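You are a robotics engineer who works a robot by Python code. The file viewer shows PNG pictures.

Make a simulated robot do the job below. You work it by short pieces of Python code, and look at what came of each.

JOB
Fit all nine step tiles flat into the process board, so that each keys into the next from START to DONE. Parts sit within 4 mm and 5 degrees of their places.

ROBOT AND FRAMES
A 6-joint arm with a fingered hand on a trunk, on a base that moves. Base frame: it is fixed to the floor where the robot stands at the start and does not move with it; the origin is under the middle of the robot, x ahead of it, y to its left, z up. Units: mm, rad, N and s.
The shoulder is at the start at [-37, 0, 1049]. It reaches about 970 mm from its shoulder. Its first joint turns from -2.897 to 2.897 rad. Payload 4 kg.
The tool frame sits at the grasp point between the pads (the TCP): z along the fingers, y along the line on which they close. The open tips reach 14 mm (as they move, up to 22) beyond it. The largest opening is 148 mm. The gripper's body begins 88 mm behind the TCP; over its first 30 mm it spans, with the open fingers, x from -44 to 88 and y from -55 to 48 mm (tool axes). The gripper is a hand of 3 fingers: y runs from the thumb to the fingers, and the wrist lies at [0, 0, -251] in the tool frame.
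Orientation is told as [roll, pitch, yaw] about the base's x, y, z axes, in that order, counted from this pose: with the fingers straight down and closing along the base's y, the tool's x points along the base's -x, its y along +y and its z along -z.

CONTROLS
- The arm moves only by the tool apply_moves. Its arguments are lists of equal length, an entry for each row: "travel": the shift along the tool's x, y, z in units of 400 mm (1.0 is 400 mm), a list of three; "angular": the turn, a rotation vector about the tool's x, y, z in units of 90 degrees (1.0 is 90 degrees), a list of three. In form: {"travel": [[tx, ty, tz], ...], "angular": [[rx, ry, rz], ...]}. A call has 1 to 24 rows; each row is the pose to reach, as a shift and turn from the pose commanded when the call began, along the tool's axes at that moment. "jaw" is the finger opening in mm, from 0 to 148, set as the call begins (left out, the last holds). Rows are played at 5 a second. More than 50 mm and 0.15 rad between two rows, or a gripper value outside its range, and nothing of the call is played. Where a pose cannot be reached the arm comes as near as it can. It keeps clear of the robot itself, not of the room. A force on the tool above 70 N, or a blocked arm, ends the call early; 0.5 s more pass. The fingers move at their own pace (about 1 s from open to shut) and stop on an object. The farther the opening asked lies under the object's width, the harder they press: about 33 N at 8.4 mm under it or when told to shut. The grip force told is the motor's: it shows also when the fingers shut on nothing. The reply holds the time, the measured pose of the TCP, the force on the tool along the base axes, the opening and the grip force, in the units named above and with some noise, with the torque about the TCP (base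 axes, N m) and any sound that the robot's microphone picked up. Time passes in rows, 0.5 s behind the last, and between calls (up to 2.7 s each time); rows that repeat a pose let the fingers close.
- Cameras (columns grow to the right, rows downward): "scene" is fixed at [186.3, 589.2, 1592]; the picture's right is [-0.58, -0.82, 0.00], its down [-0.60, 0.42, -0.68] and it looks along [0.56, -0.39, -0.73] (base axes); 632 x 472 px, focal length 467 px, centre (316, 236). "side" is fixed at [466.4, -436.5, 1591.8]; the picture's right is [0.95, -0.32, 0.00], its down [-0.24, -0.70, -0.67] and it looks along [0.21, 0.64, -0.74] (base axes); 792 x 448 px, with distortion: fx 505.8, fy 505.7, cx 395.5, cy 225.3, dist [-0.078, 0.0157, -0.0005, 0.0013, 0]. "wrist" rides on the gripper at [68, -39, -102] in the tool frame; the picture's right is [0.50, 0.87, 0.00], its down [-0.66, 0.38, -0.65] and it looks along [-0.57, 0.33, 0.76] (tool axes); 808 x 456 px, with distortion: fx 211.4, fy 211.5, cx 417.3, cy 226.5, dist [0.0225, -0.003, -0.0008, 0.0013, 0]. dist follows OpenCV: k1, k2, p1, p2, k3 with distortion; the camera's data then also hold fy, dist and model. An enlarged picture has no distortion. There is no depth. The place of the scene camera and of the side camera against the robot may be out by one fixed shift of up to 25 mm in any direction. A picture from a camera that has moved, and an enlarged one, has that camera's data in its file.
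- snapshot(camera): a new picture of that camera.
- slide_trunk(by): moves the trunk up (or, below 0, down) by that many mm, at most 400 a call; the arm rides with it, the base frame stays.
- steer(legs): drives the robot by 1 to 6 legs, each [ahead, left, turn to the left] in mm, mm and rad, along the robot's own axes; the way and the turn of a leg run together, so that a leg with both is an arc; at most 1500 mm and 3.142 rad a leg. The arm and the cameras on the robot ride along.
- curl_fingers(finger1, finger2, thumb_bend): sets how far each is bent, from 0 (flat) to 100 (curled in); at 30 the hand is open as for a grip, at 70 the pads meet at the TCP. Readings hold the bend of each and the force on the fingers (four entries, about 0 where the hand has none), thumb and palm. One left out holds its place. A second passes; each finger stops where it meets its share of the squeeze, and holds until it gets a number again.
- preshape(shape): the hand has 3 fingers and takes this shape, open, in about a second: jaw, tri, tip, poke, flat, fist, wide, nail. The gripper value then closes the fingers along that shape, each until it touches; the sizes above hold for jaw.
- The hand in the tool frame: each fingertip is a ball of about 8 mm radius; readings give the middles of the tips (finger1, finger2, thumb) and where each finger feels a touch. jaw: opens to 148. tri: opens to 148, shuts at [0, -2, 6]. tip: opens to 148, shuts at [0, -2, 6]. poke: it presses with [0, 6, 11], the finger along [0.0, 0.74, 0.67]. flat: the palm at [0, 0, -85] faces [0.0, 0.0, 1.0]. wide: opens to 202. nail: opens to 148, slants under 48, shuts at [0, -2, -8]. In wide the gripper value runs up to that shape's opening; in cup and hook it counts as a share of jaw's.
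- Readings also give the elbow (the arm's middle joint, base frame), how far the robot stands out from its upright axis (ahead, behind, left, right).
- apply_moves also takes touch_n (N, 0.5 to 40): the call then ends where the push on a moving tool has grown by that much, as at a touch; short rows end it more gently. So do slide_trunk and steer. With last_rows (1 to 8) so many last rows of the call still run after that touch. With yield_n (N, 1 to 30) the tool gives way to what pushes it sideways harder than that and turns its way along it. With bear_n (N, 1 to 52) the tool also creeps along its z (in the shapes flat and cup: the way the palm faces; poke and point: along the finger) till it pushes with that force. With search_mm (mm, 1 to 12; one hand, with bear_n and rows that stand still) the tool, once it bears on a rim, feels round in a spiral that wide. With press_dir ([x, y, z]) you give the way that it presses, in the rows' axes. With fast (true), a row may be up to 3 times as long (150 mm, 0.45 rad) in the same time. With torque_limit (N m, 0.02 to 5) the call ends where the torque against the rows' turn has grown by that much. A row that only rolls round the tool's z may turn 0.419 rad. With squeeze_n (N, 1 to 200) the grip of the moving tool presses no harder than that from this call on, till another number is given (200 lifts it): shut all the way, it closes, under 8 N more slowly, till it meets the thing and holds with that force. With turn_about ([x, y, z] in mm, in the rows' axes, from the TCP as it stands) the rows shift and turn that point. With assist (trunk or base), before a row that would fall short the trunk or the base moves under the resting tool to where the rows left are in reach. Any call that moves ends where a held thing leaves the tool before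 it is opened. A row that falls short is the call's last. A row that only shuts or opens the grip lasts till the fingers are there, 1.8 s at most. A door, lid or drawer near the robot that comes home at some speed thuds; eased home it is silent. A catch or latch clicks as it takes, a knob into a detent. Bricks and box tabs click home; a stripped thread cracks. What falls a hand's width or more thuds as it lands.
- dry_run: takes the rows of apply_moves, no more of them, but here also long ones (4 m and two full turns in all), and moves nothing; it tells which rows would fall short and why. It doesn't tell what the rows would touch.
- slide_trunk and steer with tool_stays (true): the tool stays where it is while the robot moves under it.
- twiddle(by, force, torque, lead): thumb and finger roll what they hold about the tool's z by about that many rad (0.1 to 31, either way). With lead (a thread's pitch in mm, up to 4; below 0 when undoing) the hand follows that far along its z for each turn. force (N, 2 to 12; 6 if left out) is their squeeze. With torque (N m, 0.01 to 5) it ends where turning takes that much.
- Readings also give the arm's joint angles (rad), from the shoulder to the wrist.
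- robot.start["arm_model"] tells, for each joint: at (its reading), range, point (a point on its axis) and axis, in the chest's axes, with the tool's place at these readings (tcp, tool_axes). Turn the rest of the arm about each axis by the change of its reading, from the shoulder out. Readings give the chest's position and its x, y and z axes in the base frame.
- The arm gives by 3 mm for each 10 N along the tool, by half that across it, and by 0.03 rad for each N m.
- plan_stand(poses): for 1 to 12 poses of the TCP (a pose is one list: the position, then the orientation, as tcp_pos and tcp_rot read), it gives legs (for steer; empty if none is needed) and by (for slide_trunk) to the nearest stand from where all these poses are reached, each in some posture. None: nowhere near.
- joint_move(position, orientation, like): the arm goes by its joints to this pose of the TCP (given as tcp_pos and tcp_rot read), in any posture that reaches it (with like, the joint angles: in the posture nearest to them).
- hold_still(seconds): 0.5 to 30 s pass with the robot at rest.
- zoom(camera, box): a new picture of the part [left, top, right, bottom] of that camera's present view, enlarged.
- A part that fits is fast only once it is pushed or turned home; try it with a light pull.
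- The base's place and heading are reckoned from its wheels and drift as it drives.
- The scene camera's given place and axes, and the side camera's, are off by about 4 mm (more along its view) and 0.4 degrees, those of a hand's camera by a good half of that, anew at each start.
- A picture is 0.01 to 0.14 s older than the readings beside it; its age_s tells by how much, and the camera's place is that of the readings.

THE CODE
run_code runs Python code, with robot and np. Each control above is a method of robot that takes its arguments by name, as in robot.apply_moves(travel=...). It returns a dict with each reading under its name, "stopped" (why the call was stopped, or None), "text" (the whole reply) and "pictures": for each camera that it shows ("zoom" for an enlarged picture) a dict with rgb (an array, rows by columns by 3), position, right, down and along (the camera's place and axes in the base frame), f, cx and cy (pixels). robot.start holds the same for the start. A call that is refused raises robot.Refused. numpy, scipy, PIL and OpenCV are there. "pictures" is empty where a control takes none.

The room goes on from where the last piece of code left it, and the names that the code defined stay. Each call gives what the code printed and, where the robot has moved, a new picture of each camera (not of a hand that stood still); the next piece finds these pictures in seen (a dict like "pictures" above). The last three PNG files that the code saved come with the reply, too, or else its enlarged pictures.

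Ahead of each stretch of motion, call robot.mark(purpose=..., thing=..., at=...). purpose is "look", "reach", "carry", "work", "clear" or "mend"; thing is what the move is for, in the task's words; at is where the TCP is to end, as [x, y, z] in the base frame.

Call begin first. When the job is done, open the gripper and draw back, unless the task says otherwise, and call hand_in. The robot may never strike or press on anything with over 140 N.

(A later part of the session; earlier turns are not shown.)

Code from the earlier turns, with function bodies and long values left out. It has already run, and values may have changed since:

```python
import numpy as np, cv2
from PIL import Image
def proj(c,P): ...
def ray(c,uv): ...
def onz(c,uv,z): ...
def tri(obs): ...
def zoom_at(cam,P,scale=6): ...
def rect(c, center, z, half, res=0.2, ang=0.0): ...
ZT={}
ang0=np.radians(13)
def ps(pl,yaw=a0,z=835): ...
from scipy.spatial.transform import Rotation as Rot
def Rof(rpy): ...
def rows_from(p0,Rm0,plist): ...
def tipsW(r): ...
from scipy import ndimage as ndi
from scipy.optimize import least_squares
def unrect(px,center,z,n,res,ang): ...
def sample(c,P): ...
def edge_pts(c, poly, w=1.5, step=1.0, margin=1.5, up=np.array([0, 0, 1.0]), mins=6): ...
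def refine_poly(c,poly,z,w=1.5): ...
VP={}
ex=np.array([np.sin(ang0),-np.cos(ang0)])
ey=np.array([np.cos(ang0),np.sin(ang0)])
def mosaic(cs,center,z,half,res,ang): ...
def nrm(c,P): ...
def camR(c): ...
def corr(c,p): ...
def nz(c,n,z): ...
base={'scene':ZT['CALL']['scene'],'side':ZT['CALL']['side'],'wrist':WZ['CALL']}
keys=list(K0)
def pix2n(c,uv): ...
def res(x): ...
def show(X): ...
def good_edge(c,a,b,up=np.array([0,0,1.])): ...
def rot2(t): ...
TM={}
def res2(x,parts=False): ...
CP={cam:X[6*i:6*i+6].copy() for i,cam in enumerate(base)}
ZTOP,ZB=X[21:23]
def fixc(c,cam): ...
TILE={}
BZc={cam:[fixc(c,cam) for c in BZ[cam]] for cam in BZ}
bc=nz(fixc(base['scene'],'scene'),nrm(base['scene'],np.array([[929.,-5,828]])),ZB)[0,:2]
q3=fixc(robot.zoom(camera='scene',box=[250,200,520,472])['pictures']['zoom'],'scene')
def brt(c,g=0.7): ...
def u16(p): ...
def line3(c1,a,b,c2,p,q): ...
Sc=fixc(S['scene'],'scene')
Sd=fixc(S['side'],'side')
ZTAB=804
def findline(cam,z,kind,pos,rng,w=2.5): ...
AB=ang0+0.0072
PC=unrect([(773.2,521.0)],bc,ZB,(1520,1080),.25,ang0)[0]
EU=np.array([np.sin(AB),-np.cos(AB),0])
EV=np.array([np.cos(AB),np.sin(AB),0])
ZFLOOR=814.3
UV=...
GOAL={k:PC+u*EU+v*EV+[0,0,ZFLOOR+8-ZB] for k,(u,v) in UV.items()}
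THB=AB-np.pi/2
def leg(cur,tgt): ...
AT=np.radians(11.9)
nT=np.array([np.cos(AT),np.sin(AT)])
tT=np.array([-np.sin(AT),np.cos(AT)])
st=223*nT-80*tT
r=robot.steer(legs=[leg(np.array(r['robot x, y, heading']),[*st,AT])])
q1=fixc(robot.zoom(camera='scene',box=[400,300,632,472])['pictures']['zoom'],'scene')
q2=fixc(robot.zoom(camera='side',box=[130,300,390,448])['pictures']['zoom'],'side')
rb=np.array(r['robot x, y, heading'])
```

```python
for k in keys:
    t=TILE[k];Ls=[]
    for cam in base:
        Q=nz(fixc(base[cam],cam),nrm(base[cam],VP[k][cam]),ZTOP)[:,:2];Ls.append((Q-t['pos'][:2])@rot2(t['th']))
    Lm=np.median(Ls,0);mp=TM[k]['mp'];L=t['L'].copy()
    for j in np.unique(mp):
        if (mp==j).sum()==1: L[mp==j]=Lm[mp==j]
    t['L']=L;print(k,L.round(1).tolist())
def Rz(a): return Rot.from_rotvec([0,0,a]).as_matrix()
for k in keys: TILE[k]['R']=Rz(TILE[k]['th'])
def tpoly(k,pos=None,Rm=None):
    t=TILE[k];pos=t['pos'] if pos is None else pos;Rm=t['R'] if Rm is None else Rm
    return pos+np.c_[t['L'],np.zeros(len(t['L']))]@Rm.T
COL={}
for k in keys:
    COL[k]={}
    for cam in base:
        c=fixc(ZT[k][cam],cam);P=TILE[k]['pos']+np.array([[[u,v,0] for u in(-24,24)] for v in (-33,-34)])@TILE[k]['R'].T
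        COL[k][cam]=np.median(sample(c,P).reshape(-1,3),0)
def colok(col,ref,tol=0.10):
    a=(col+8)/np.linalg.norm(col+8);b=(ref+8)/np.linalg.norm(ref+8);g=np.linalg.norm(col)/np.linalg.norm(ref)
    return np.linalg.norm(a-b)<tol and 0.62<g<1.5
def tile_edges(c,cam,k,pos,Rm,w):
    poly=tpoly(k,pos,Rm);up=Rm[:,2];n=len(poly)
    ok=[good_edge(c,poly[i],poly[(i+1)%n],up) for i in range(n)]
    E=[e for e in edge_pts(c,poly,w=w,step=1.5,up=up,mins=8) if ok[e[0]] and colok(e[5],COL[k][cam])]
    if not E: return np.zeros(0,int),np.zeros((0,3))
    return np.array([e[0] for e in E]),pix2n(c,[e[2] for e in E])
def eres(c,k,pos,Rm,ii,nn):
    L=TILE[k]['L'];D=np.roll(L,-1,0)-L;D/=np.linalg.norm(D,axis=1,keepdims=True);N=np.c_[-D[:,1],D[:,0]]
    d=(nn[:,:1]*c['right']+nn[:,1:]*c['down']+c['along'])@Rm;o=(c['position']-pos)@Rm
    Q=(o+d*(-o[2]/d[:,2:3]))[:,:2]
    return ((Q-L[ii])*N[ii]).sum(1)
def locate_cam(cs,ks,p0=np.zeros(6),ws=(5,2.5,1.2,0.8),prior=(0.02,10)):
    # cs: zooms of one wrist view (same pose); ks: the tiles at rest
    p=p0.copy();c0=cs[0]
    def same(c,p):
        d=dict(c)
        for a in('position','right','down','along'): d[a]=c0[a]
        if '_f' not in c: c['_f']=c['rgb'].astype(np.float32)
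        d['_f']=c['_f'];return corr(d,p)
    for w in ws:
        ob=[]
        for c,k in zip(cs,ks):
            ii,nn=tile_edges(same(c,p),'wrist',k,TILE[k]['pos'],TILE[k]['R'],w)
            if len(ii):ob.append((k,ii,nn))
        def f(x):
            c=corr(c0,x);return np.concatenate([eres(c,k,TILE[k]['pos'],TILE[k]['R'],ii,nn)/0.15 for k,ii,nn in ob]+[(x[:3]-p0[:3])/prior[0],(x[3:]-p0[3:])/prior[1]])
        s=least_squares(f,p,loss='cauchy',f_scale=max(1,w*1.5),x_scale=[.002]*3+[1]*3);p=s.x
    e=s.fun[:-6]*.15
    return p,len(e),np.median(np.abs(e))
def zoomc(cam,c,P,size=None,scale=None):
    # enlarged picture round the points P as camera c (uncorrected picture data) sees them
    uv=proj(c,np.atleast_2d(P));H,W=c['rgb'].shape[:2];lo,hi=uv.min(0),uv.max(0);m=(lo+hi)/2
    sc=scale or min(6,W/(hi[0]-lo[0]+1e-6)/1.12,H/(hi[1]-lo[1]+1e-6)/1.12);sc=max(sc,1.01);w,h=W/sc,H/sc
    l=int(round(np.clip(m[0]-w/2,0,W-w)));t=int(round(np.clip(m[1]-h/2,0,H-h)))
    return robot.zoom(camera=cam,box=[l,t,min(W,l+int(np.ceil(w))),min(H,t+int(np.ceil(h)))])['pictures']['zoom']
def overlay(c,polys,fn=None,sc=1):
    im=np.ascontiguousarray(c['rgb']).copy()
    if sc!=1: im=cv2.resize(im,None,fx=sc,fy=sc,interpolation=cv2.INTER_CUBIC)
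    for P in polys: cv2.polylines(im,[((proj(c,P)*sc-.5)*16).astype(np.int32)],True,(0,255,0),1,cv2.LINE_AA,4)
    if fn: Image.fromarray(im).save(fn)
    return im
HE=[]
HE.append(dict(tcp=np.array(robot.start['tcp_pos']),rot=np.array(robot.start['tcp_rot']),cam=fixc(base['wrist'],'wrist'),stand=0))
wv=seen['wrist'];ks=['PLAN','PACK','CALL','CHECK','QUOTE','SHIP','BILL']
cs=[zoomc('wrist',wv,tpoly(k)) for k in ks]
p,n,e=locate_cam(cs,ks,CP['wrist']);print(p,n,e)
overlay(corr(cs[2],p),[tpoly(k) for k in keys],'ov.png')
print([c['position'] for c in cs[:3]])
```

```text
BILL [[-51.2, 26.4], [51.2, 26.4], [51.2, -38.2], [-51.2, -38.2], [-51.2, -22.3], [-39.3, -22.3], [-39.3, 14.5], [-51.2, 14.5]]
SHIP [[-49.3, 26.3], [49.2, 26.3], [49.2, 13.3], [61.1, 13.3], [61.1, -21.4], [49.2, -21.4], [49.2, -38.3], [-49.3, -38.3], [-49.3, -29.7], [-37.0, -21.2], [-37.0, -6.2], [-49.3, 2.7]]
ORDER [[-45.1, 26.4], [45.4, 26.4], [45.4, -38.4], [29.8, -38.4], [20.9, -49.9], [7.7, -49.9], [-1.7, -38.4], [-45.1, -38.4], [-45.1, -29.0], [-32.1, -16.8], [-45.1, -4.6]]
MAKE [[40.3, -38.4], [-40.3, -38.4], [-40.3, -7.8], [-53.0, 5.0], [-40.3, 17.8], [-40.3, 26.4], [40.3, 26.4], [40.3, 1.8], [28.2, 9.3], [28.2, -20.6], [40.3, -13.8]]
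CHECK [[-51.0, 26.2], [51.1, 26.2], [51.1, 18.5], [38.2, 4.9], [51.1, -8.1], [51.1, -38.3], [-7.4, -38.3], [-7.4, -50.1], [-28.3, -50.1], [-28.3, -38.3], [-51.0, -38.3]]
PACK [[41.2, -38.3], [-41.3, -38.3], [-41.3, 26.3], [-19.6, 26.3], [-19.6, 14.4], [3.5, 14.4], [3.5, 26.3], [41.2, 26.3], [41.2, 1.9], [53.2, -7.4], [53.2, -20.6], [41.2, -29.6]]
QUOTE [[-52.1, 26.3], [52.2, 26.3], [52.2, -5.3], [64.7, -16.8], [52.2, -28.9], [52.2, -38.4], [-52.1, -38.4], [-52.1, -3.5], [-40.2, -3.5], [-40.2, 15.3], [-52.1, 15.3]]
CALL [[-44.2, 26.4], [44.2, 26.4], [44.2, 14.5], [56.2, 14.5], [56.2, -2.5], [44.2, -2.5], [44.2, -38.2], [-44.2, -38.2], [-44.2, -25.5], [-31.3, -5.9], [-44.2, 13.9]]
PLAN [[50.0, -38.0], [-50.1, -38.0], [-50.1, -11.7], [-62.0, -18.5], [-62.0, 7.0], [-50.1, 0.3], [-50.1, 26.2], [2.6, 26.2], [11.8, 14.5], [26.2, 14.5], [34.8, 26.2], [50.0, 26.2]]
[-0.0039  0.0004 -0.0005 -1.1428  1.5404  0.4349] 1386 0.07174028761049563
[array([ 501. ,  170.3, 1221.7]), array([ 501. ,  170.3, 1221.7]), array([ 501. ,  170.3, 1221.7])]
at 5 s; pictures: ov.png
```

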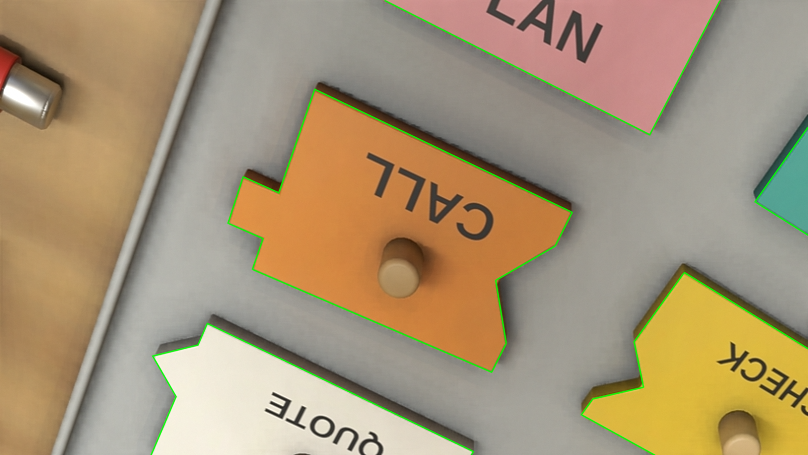

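```python
HE.append(dict(tcp=np.array(r['tcp_pos']),rot=np.array(r['tcp_rot']),cam=corr(cs[0],p),stand=1))
st=253*nT-110*tT
robot.mark(purpose='reach',thing='CALL tile',at=[667,252,838])
r=robot.steer(legs=[leg(np.array(r['robot x, y, heading']),[*st,AT])]);print(r['text'])
AM=robot.start['arm_model'];JI=[0,1,3,4,5,6]
def fk(q,rd):
    Rm=np.eye(3);t=np.zeros(3)
    for j in JI:
        a=np.array(AM['axis'][j]);a=a/np.linalg.norm(a);pt=np.array(AM['point'][j]);Rj=Rot.from_rotvec(a*(q[j]-AM['at'][j])).as_matrix()
        t=t+Rm@(pt-Rj@pt);Rm=Rm@Rj
    C=np.array(rd['chest axes']).T
    return np.array(rd['chest position'])+C@(Rm@np.array(AM['tcp'])+t),C@Rm@np.array(AM['tool_axes']).T
def ik(p,Rm,q0,rd):
    def f(x):
        q=np.zeros(7);q[JI]=x;a,b=fk(q,rd);return np.r_[a-p,300*Rot.from_matrix(b@Rm.T).as_rotvec()]
    s=least_squares(f,np.array(q0)[JI]);q=np.zeros(7);q[JI]=s.x;return q,np.linalg.norm(s.fun)
print(fk(r['joint angles'],r)[0])
print('mics',tri([(Sc,(387,50)),(Sd,(745,301))]))
def toolR(yaw,lean=0,ldir=0):
    # lean: the wrist leans toward direction ldir
    return Rot.from_rotvec(lean*np.array([-np.sin(ldir),np.cos(ldir),0])).as_matrix()@Rof([0,0,yaw])
for k in UV:
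    out=[]
    for P in (TILE[k]['pos'],GOAL[k]):
        sh=np.array(r['chest position'])+30*np.array(r['chest axes'][0]);w=P+[0,0,20+251]
        out.append((np.linalg.norm(w-sh).round(0),np.degrees(np.arctan2(*(sh-w)[1::-1])).round(0)))
    print(k,out,np.degrees(THB-TILE[k]['th']).round(1))
for yaw in (-2,-1,-0.5,0,1,2): print(yaw,ik(GOAL['MAKE']+[0,0,20],toolR(yaw),r['joint angles'],r))
```

```text
t: 6.1
tcp_pos: [596.5, 203.8, 1119.8]
tcp_rot: [0.001, -0.001, 0.206]
wrist_force: [0.1, -0.4, 0.9]
torque: [0.03, -0.04, -0.02]
opening: 147.9
grip_force: 0.2
shape: jaw
bend: [30.0, 30.0, 30.0]
finger forces: [0.0, 0.1, 0.0, 0.1, 0.0, 0.0]
fingertips: [[70.7, 41.0, 6.0], [-71.7, 41.4, 5.8], [-0.3, -82.4, 5.6]]
joint angles: [-0.475, 0.134, 0.0, 1.951, -0.038, 0.993, -1.075]
elbow: [357.2, 4.2, 1524.7]
trunk travel left (down, up): [-315.0, 2.0]
robot x, y, heading: [273.4, -57.3, 0.212]
stands out: [453.0, 260.0, 331.0, 260.0]
chest position: [236.6, -62.4, 1170.1]
chest axes: [[0.9763, 0.2049, -0.0703], [-0.2054, 0.9787, -0.0002], [0.0687, 0.0146, 0.9975]]
[ 597.1889  203.8295 1120.3558]
mics (array([1025.0968, -236.0741, 1022.3324]), [array([0.1, 0.2]), array([ 0.3, -0.3])])
CALL [(np.float64(513.0), np.float64(-142.0)), (np.float64(720.0), np.float64(-167.0))] -2.3
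QUOTE [(np.float64(599.0), np.float64(-146.0)), (np.float64(726.0), np.float64(-174.0))] 1.6
ORDER [(np.float64(609.0), np.float64(-114.0)), (np.float64(746.0), np.float64(178.0))] 4.7
PLAN [(np.float64(417.0), np.float64(-136.0)), (np.float64(682.0), np.float64(177.0))] -182.3
MAKE [(np.float64(644.0), np.float64(-136.0)), (np.float64(662.0), np.float64(-175.0))] -203.6
CHECK [(np.float64(582.0), np.float64(-130.0)), (np.float64(655.0), np.float64(-167.0))] 3.7
PACK [(np.float64(500.0), np.float64(-122.0)), (np.float64(589.0), np.float64(-166.0))] -177.3
SHIP [(np.float64(672.0), np.float64(-121.0)), (np.float64(596.0), np.float64(-175.0))] -3.3
BILL [(np.float64(741.0), np.float64(-126.0)), (np.float64(620.0), np.float64(175.0))] 2.7
-2 (array([0.1262, 1.1142, 0.    , 1.0442, 0.0115, 0.9134, 0.5033]), np.float64(1.2653093743726696e-13))
-1 (array([ 0.1262,  1.1144,  0.    ,  1.0437,  0.0115,  0.9137, -0.4967]), np.float64(3.4865161608244714e-13))
-0.5 (array([ 0.1262,  1.1145,  0.    ,  1.0434,  0.0115,  0.9139, -0.9967]), np.float64(2.9454616870060686e-13))
0 (array([ 0.1261,  1.1146,  0.    ,  1.0433,  0.0115,  0.9139, -1.4966]), np.float64(2.8015227331503337e-13))
1 (array([ 0.126 ,  1.1145,  0.    ,  1.0435,  0.0115,  0.9138, -2.4965]), np.float64(1.7537387920454573e-13))
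2 (array([ 0.126 ,  1.1143,  0.    ,  1.0441,  0.0115,  0.9135, -3.4965]), np.float64(5.3068765926616054e-11))
at 6 s; pictures: scene, wrist, side
```

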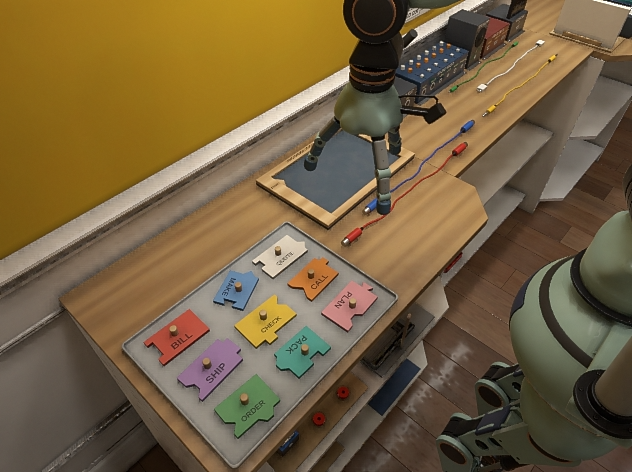

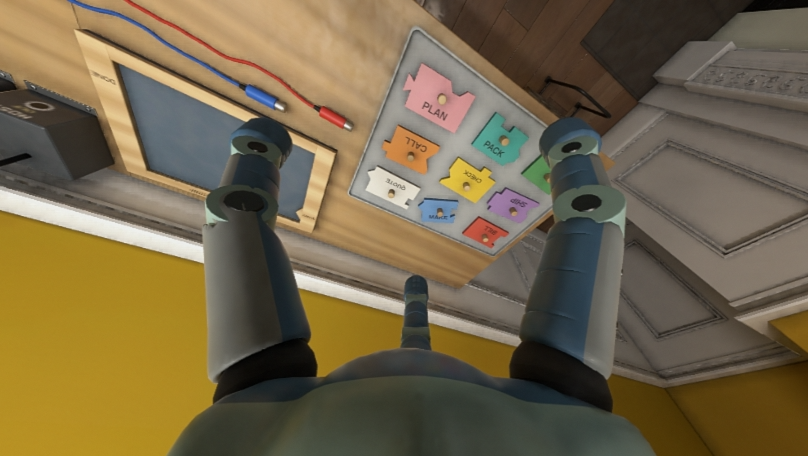

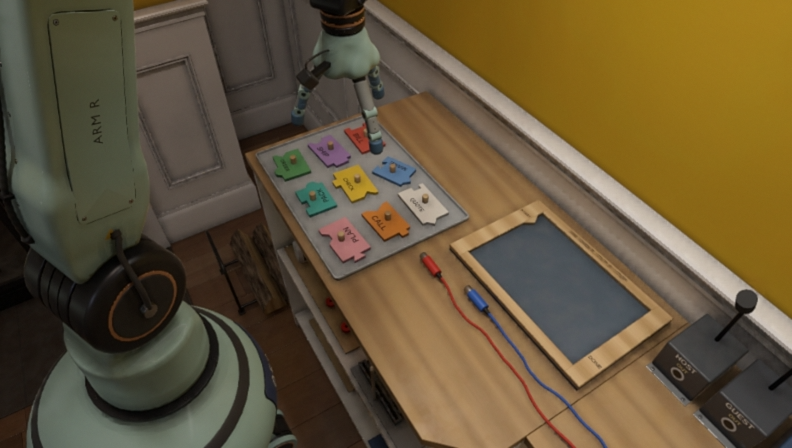

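```python
LAST=r
CMD=[np.array(r['tcp_pos']),Rof(r['tcp_rot'])]
LOG=[]
def brief(r):
    print('stopped',r['stopped'],'| t',r['t'],'tcp',r['tcp_pos'],r['tcp_rot'],'F',r['wrist_force'],'Tq',r['torque'],'open',r['opening'],'grip',r['grip_force'])
    print('   ff',r['finger forces'],'tips',r['fingertips'],'q',r['joint angles'],'chest',r['chest position'])
    ex_=[l for l in r['text'].split('\n') if l.split(':')[0] not in ('t','tcp_pos','tcp_rot','wrist_force','torque','opening','grip_force','shape','bend','finger forces','fingertips','joint angles','elbow','trunk travel left (down, up)','robot x, y, heading','stands out','chest position','chest axes')]
    if ex_:print('   ',ex_)
def play(pl,check=True,**kw):
    global LAST,CMD
    tr,an=rows_from(CMD[0],CMD[1],pl)
    if check:
        d=robot.dry_run(travel=tr,angular=an)
        if 'every row' not in d['text']: print(d['text']);raise RuntimeError('short')
    r=robot.apply_moves(travel=tr,angular=an,**kw);LAST=r
    m=[np.array(r['tcp_pos']),Rof(r['tcp_rot'])]
    CMD=[np.array(pl[-1][0],float),pl[-1][1]] if not r['stopped'] else m
    brief(r);print('   meas-cmd',(m[0]-pl[-1][0]).round(2),Rot.from_matrix(m[1]@pl[-1][1].T).as_rotvec().round(4))
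    LOG.append((pl[-1],r['tcp_pos'],r['tcp_rot'],r['stopped']));return r
def path(p0,Ra,p1,Rb,zc,up0=0,down1=0,turn=None,vmax=44,wmax=0.14,nmin=6,k0=1,k1=1):
    # straight up, a flowing arc whose handles lie at height zc, straight down; returns rows
    p0=np.array(p0,float);p1=np.array(p1,float);Z=np.array([0,0,1.]);a=p0+up0*Z;d=p1+down1*Z
    b=np.r_[a[:2],a[2]+k0*(zc-a[2])];c=np.r_[d[:2],d[2]+k1*(zc-d[2])];t=np.linspace(0,1,300)[:,None]
    mid=(b+c)/2
    Bz=(1-t)**4*a+4*(1-t)**3*t*b+6*(1-t)**2*t*t*mid+4*(1-t)*t**3*c+t**4*d
    P=np.vstack([np.linspace(p0,a,20)[:-1],Bz,np.linspace(d,p1,20)[1:]])
    H=np.linalg.norm((P-p0)[:,:2],axis=1)/max(np.linalg.norm((p1-p0)[:2]),1e-6)
    if turn is None: turn=Rot.from_matrix(Rb@Ra.T).as_rotvec()[2]
    rest=Rot.from_matrix(Rb@(Rz(turn)@Ra).T).as_rotvec()
    f=np.clip((H-0.01)/0.98,0,1)
    # slower near both ends
    ds=np.linalg.norm(np.diff(P,axis=0),axis=1);s=np.r_[0,np.cumsum(ds)];sm=(s[1:]+s[:-1])/2
    v=np.minimum(vmax,np.minimum(np.sqrt(2*14*(sm+0.5)),np.sqrt(2*9*(s[-1]-sm+0.5))))
    dt=np.maximum(ds/v,np.abs(np.diff(f))*np.hypot(turn,np.linalg.norm(rest))/wmax)+1e-9;T_=np.r_[0,np.cumsum(dt)]
    n=max(nmin,int(np.ceil(T_[-1])));out=[]
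    for tt in np.linspace(0,T_[-1],n+1)[1:]:
        q=np.array([np.interp(tt,T_,P[:,i]) for i in range(3)]);g=np.interp(tt,T_,f)
        out.append((q,Rot.from_rotvec(rest*g).as_matrix()@Rz(turn*g)@Ra))
    return out
wv=seen['wrist'];ks=['PLAN','PACK','CALL','CHECK','QUOTE','SHIP','BILL']
cs=[zoomc('wrist',wv,tpoly(k)) for k in ks]
p,n,e=locate_cam(cs,ks,CP['wrist']);print(p,n,e)
HE.append(dict(tcp=np.array(r['tcp_pos']),rot=np.array(r['tcp_rot']),cam=corr(cs[0],p),stand=2))
YAW=-0.44
Rpick=toolR(YAW,np.radians(3.5),np.radians(193))
tgt=TILE['CALL']['pos']+[0,0,13]-Rpick@[0,0,9]+[0,0,26]
pl=path(CMD[0],CMD[1],tgt,Rpick,1000,0,10,k0=0.3,k1=0.6)
for q in pl: print(q[0].round(0),end=' ')
robot.mark(purpose='reach',thing='CALL tile',at=tgt.round(0).tolist())
r=play(pl,jaw=30)
```

```text
[-0.0019 -0.0014 -0.0012 -2.7584  2.2553  0.1627] 1234 0.06548346669896046
[ 597.  204. 1109.] [ 603.  208. 1087.] [ 615.  217. 1053.] [ 630.  227. 1018.] [644. 237. 980.] [657. 245. 942.] [664. 250. 910.] [666. 252. 885.] [667. 252. 870.] [667. 252. 862.] stopped None | t 8.5 tcp [666.4, 251.3, 862.3] [0.038, -0.045, -0.438] F [0.2, -0.8, 0.0] Tq [0.0, 0.0, 0.0] open 29.6 grip 0.0
   ff [0.0, 0.0, 0.0, 0.0, 0.0, 0.0] tips [[12.7, 8.3, 2.4], [-13.6, 7.9, 3.6], [0.5, -19.8, 3.6]] q [-0.457, 0.742, 0.0, 1.848, -0.127, 0.438, -0.358] chest [237.1, -62.7, 1170.2]
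    ["joints allow a turn about the tool's z of: [3.316, -2.618]"]
   meas-cmd [-0.11 -0.54  0.08] [0.0014 0.0026 0.0029]
at 8 s; pictures: scene, wrist, side, 116_zoom.png, 117_zoom.png, 118_zoom.png
```

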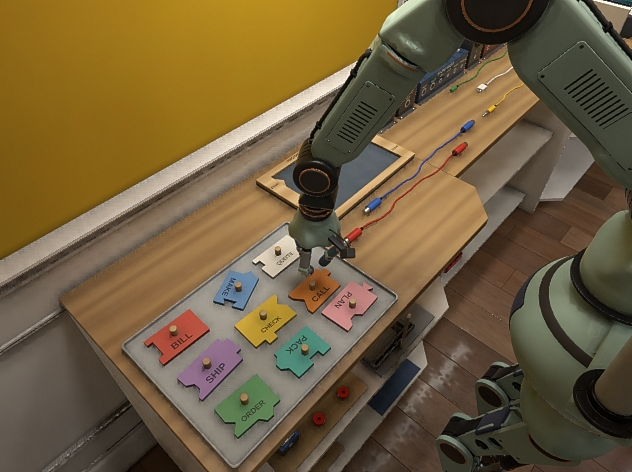

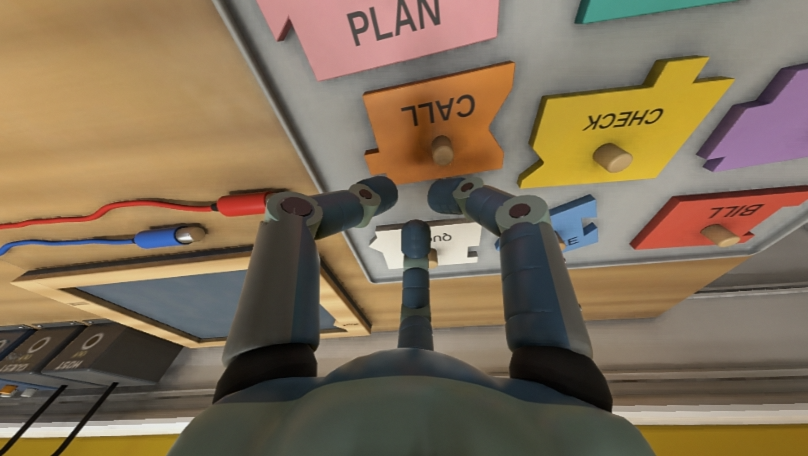

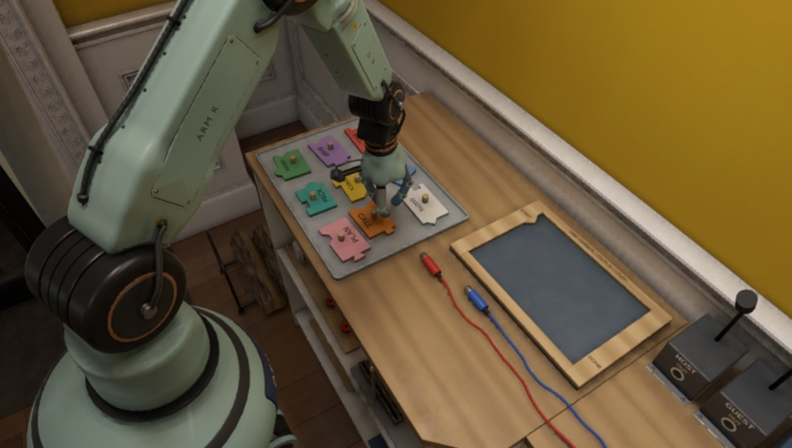

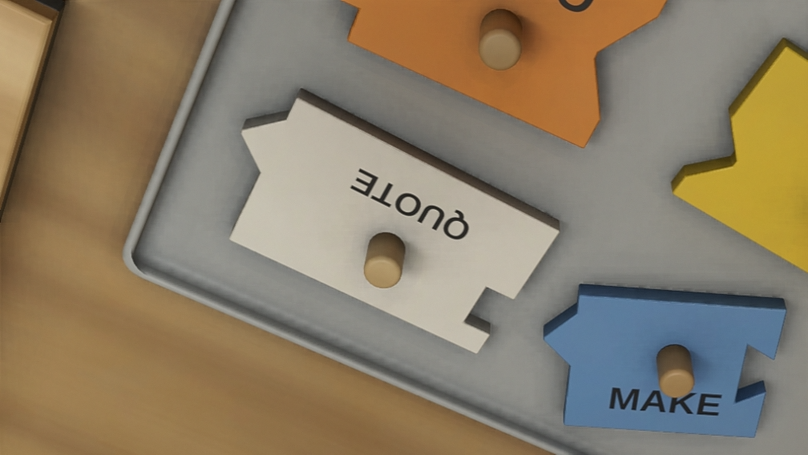

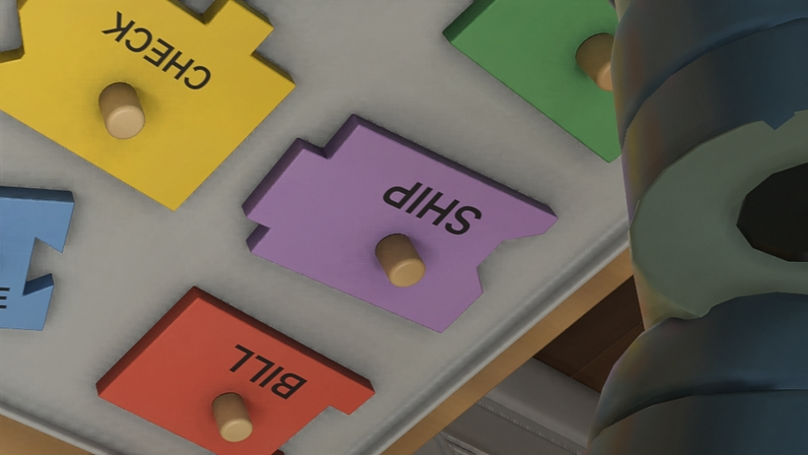

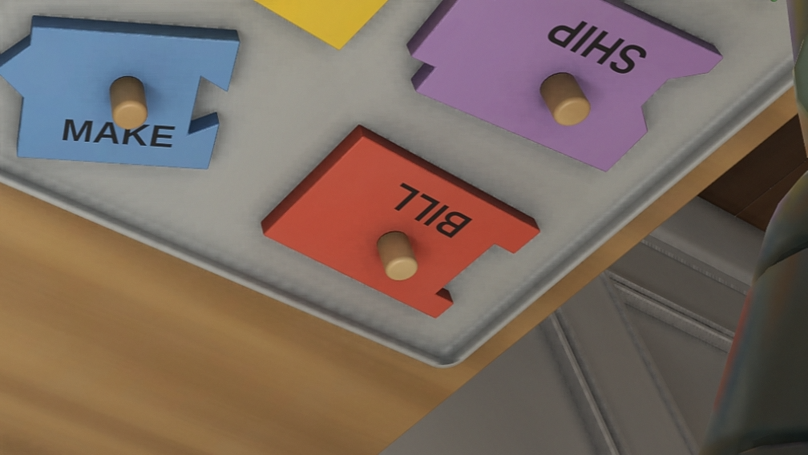

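```python
wv=seen['wrist'];ks=['PLAN','CALL','CHECK','SHIP','BILL']
cs=[zoomc('wrist',wv,tpoly(k)) for k in ks]
p,n,e=locate_cam(cs,ks,np.array([-0.0019,-0.0014,-0.0012,-2,2,0]));print(p,n,e)
HE.append(dict(tcp=np.array(r['tcp_pos']),rot=np.array(r['tcp_rot']),cam=corr(cs[0],p),stand=2))
Tw=tipsW(r)
def circ(c,Ts,sc=1,rad=8,polys=()):
    im=overlay(c,polys,None,sc)
    for t in Ts:
        uv=proj(c,t)*sc;rr=rad*sc*c['f']/np.dot(t-c['position'],c['along']);cv2.circle(im,tuple((uv*16).astype(int).tolist()),int(rr*16),(255,0,0),1,cv2.LINE_AA,4)
    return im
zw=zoomc('wrist',wv,Tw.mean(0),scale=3.5)
Image.fromarray(circ(zw,Tw,1.6)).save('a.png')
a=fixc(zoom_at('scene',Tw.mean(0),6),'scene');b=fixc(zoom_at('side',Tw.mean(0),6),'side')
Image.fromarray(circ(a,Tw,1.8)).save('b.png');Image.fromarray(circ(b,Tw,1.8)).save('c.png')
print(r['bend'])
```

```text
[-0.004   0.0007 -0.0016 -1.1937  0.3226  2.8557] 603 0.0741546337557466
[67.0, 67.0, 62.0]
at 8 s; pictures: a.png, b.png, c.png
```

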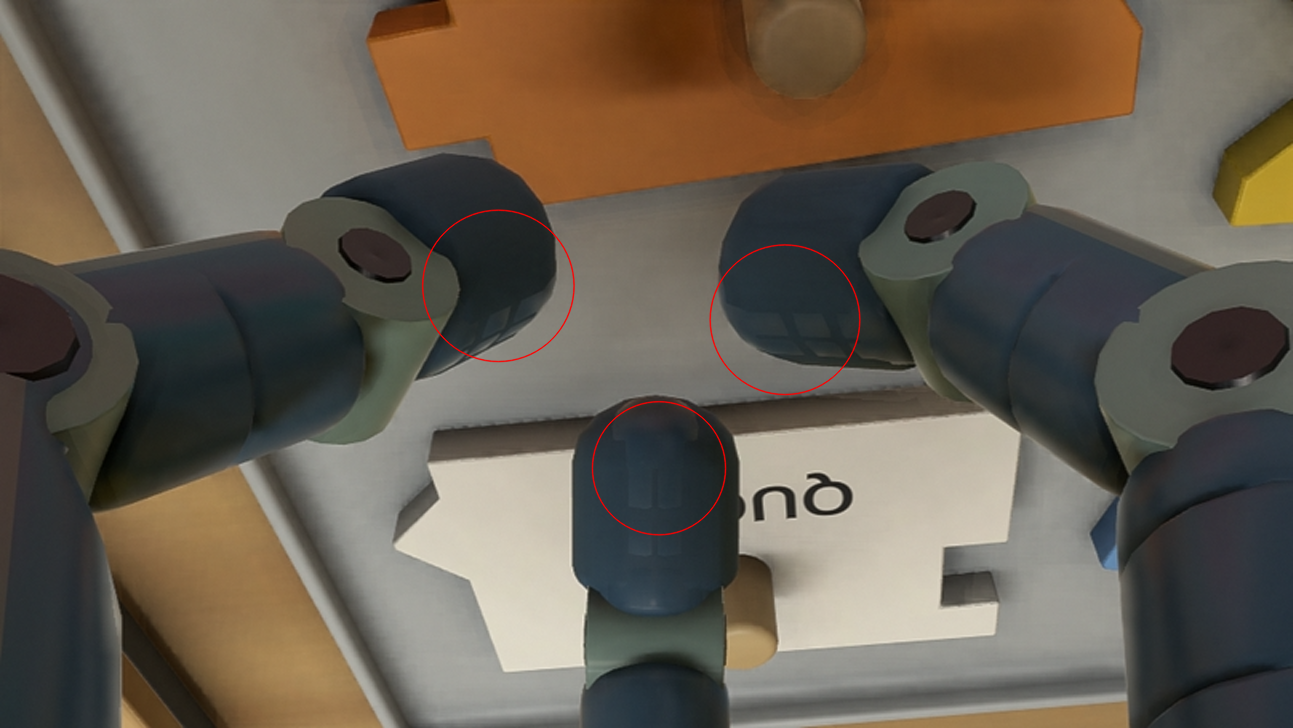

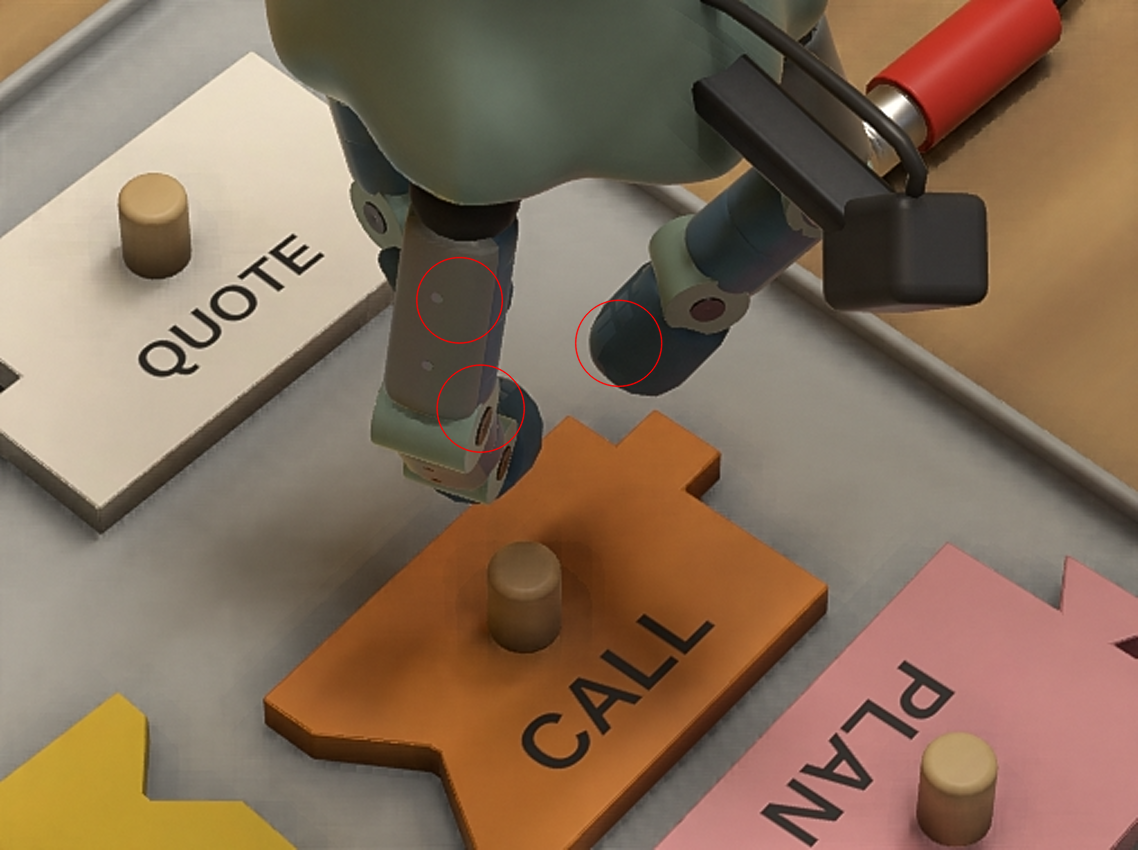

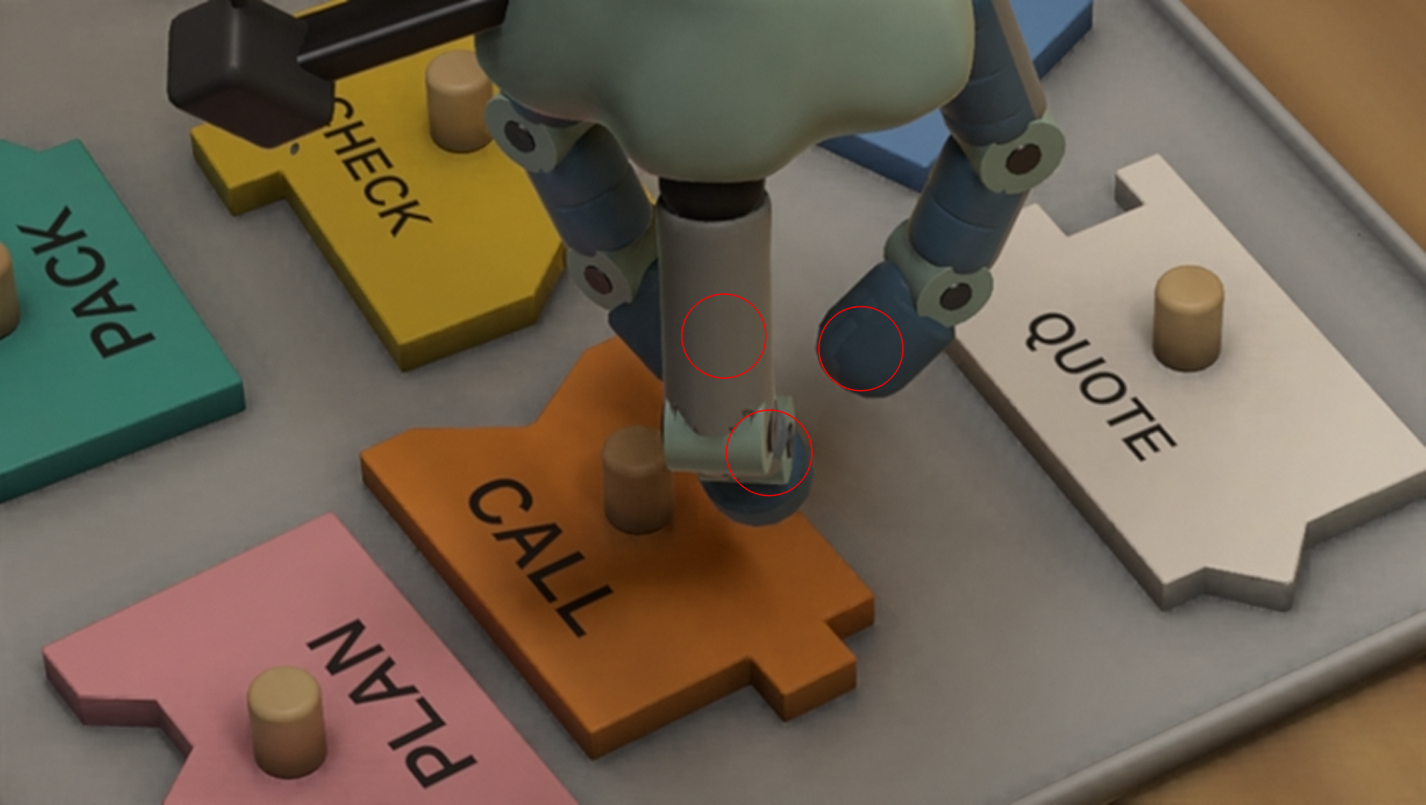

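```python
GC=np.array([-0.3,-2.6,3.2]);OFF=np.array([1.,0,-1.5])
tgt=TILE['CALL']['pos']+OFF+[0,0,13.3]-Rpick@GC
print(tgt,CMD[0])
d=tgt-CMD[0]
pl=[(CMD[0]+d*np.array([a,a,b]),Rpick) for a,b in((.4,.1),(.8,.28),(1,.5),(1,.72),(1,.9),(1,1))]
robot.mark(purpose='reach',thing='CALL tile',at=tgt.round(0).tolist())
r=play(pl,jaw=38,touch_n=4)
def look3(P,fn='v.png',polys=(),tips=True,ws=3.0):
    wv=robot.snapshot(camera='wrist')['pictures']['wrist']
    zw=zoomc('wrist',wv,P,scale=ws);a=fixc(zoom_at('scene',P,6),'scene');b=fixc(zoom_at('side',P,6),'side')
    Tw=tipsW(LAST) if tips else []
    ims=[circ(zw,Tw),circ(a,Tw-OFF if tips else [],polys=polys),circ(b,Tw-OFF if tips else [],polys=polys)]
    W=np.zeros((472+456,632+808,3),np.uint8);W[:456,:808]=ims[0][:456,:808];W[456:456+ims[1].shape[0],:ims[1].shape[1]]=ims[1][:472,:632];W[456:456+ims[2].shape[0],632:632+ims[2].shape[1]]=ims[2]
    Image.fromarray(W).save(fn);return zw,a,b
_=look3(TILE['CALL']['pos']+[0,0,10])
```

```text
[668.6923 254.398  829.3134] [666.5138 251.8387 862.2188]
stopped None | t 10.3 tcp [668.4, 252.4, 829.9] [0.036, -0.045, -0.438] F [-0.1, 0.4, 0.2] Tq [0.03, 0.01, 0.04] open 37.2 grip 0.1
   ff [0.1, 0.0, 0.1, 0.0, 0.3, 0.0] tips [[23.0, 14.0, 6.1], [-23.2, 13.7, 5.8], [0.5, -27.4, 6.5]] q [-0.456, 0.82, 0.0, 1.819, -0.143, 0.389, -0.344] chest [237.1, -62.7, 1170.2]
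    ['touch: [-, -, [5.0, -28.9, 14.5]]', "joints allow a turn about the tool's z of: [3.316, -2.618]"]
   meas-cmd [-0.29 -2.    0.59] [-0.0004  0.0035  0.0028]
Traceback (most recent call last):
  File "code24", line 15, in <module>
    _=look3(TILE['CALL']['pos']+[0,0,10])
  File "code24", line 13, in look3
    W=np.zeros((472+456,632+808,3),np.uint8);W[:456,:808]=ims[0][:456,:808];W[456:456+ims[1].shape[0],:ims[1].shape[1]]=ims[1][:472,:632];W[456:456+ims[2].shape[0],632:632+ims[2].shape[1]]=ims[2]
                                             ~^^^^^^^^^^^
ValueError: could not broadcast input array from shape (455,808,3) into shape (456,808,3)
at 10 s; pictures: scene, wrist, side, 133_zoom.png, 134_zoom.png, 135_zoom.png
```

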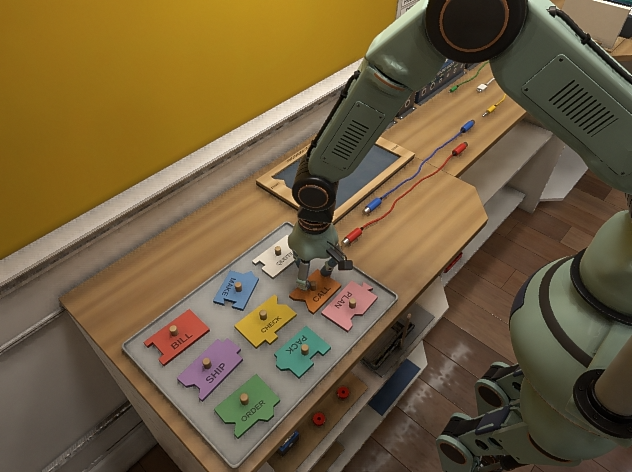

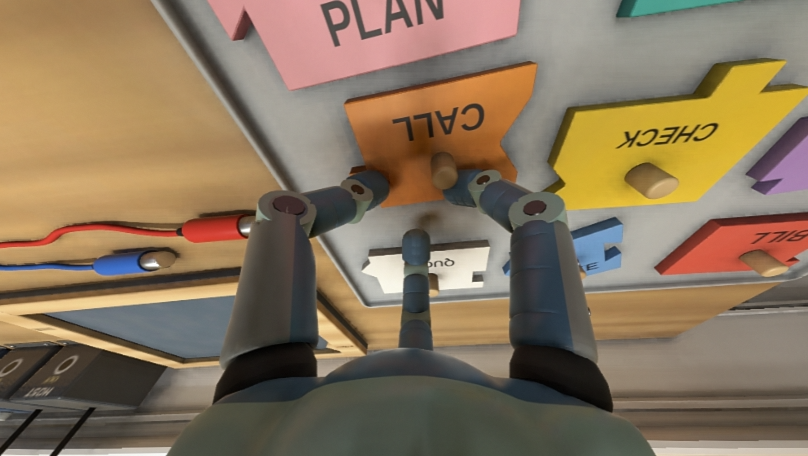

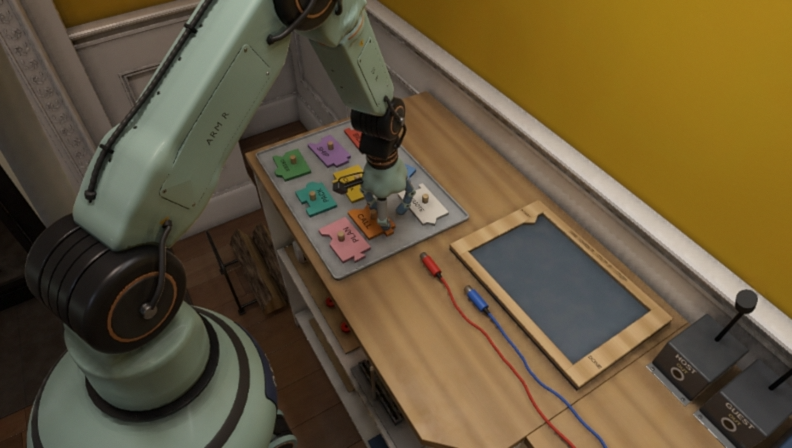

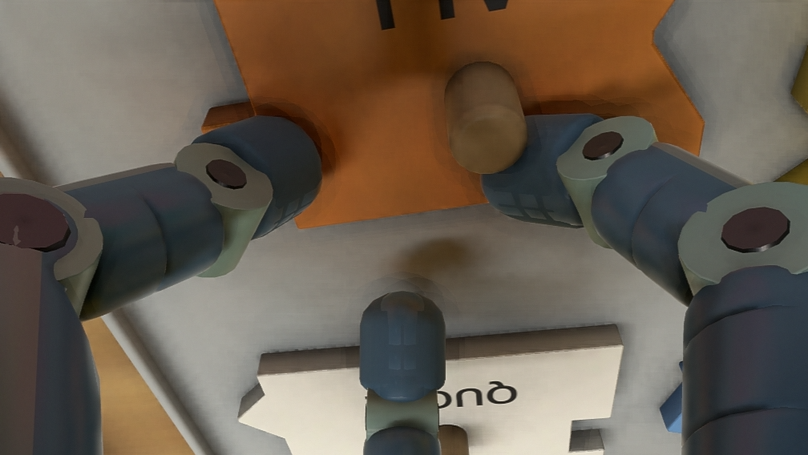

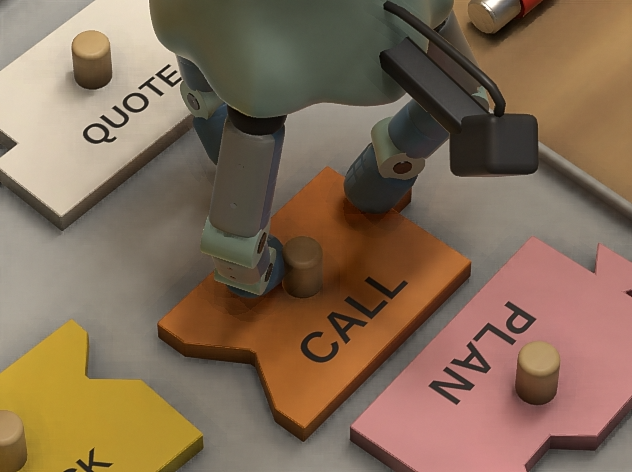

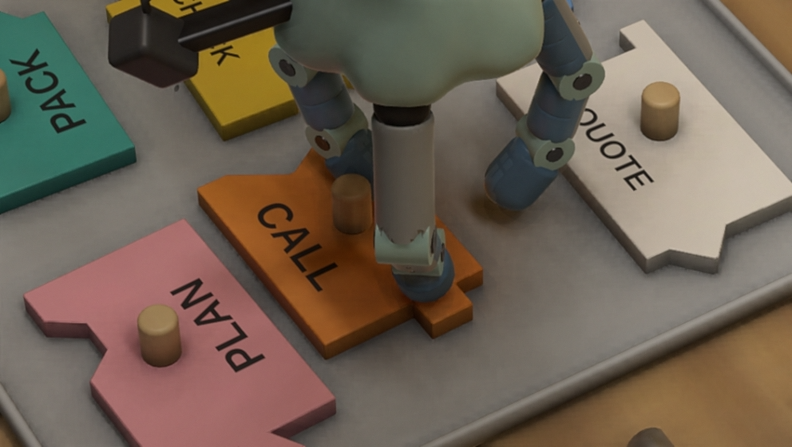

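```python
def look3(P,fn='v.png',polys=(),tips=True,ws=3.0):
    wv=robot.snapshot(camera='wrist')['pictures']['wrist']
    zw=zoomc('wrist',wv,P,scale=ws);a=fixc(zoom_at('scene',P,6),'scene');b=fixc(zoom_at('side',P,6),'side')
    Tw=tipsW(LAST) if tips else []
    ims=[circ(zw,Tw,polys=[q+OFF for q in polys]),circ(a,Tw-OFF if tips else [],polys=polys),circ(b,Tw-OFF if tips else [],polys=polys)]
    W=np.zeros((480+460,640+820,3),np.uint8)
    for im,(y,x) in zip(ims,((0,0),(460,0),(460,640))): W[y:y+im.shape[0],x:x+im.shape[1]]=im
    Image.fromarray(W).save(fn);return zw,a,b
P=TILE['CALL']['pos'];print(P,tipsW(LAST))
ring=P+np.array([[7*np.cos(t),7*np.sin(t),0] for t in np.linspace(0,6.28,20)])
zw,a,b=look3(P+[0,0,10],polys=[tpoly('CALL'),tpoly('QUOTE'),ring])
for c in (zw,a,b): print(c['position'],c['right'],c['along'])
print(LAST['text'])
```

```text
[667.0492 251.9623 814.2356] [[653.8471 274.9074 823.2789]
 [695.5001 255.0567 825.6459]
 [656.7381 227.8836 822.4031]]
[584.1 244.3 927.6] [-0.0869  0.9962  0.0103] [ 0.6937  0.0678 -0.7171]
[ 176.0512  586.3306 1577.803 ] [-0.5756 -0.8177  0.0012] [ 0.5555 -0.3922 -0.7332]
[ 453.8043 -439.5206 1585.4983] [ 0.9485 -0.3167 -0.0013] [ 0.2127  0.6401 -0.7383]
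t: 10.3
tcp_pos: [668.4, 252.4, 829.9]
tcp_rot: [0.036, -0.045, -0.438]
wrist_force: [-0.1, 0.4, 0.2]
torque: [0.03, 0.01, 0.04]
opening: 37.2
grip_force: 0.1
shape: jaw
bend: [60.0, 60.0, 60.0]
finger forces: [0.1, 0.0, 0.1, 0.0, 0.3, 0.0]
fingertips: [[23.0, 14.0, 6.1], [-23.2, 13.7, 5.8], [0.5, -27.4, 6.5]]
touch: [-, -, [5.0, -28.9, 14.5]]
joint angles: [-0.456, 0.82, 0.0, 1.819, -0.143, 0.389, -0.344]
elbow: [520.4, 128.9, 1378.3]
joints allow a turn about the tool's z of: [3.316, -2.618]
trunk travel left (down, up): [-315.0, 2.0]
robot x, y, heading: [273.5, -57.4, 0.212]
stands out: [517.0, 260.0, 331.0, 260.0]
chest position: [237.1, -62.7, 1170.2]
chest axes: [[0.9762, 0.2049, -0.0705], [-0.2054, 0.9787, 0.0], [0.069, 0.0145, 0.9975]]
at 10 s; pictures: v.png
```

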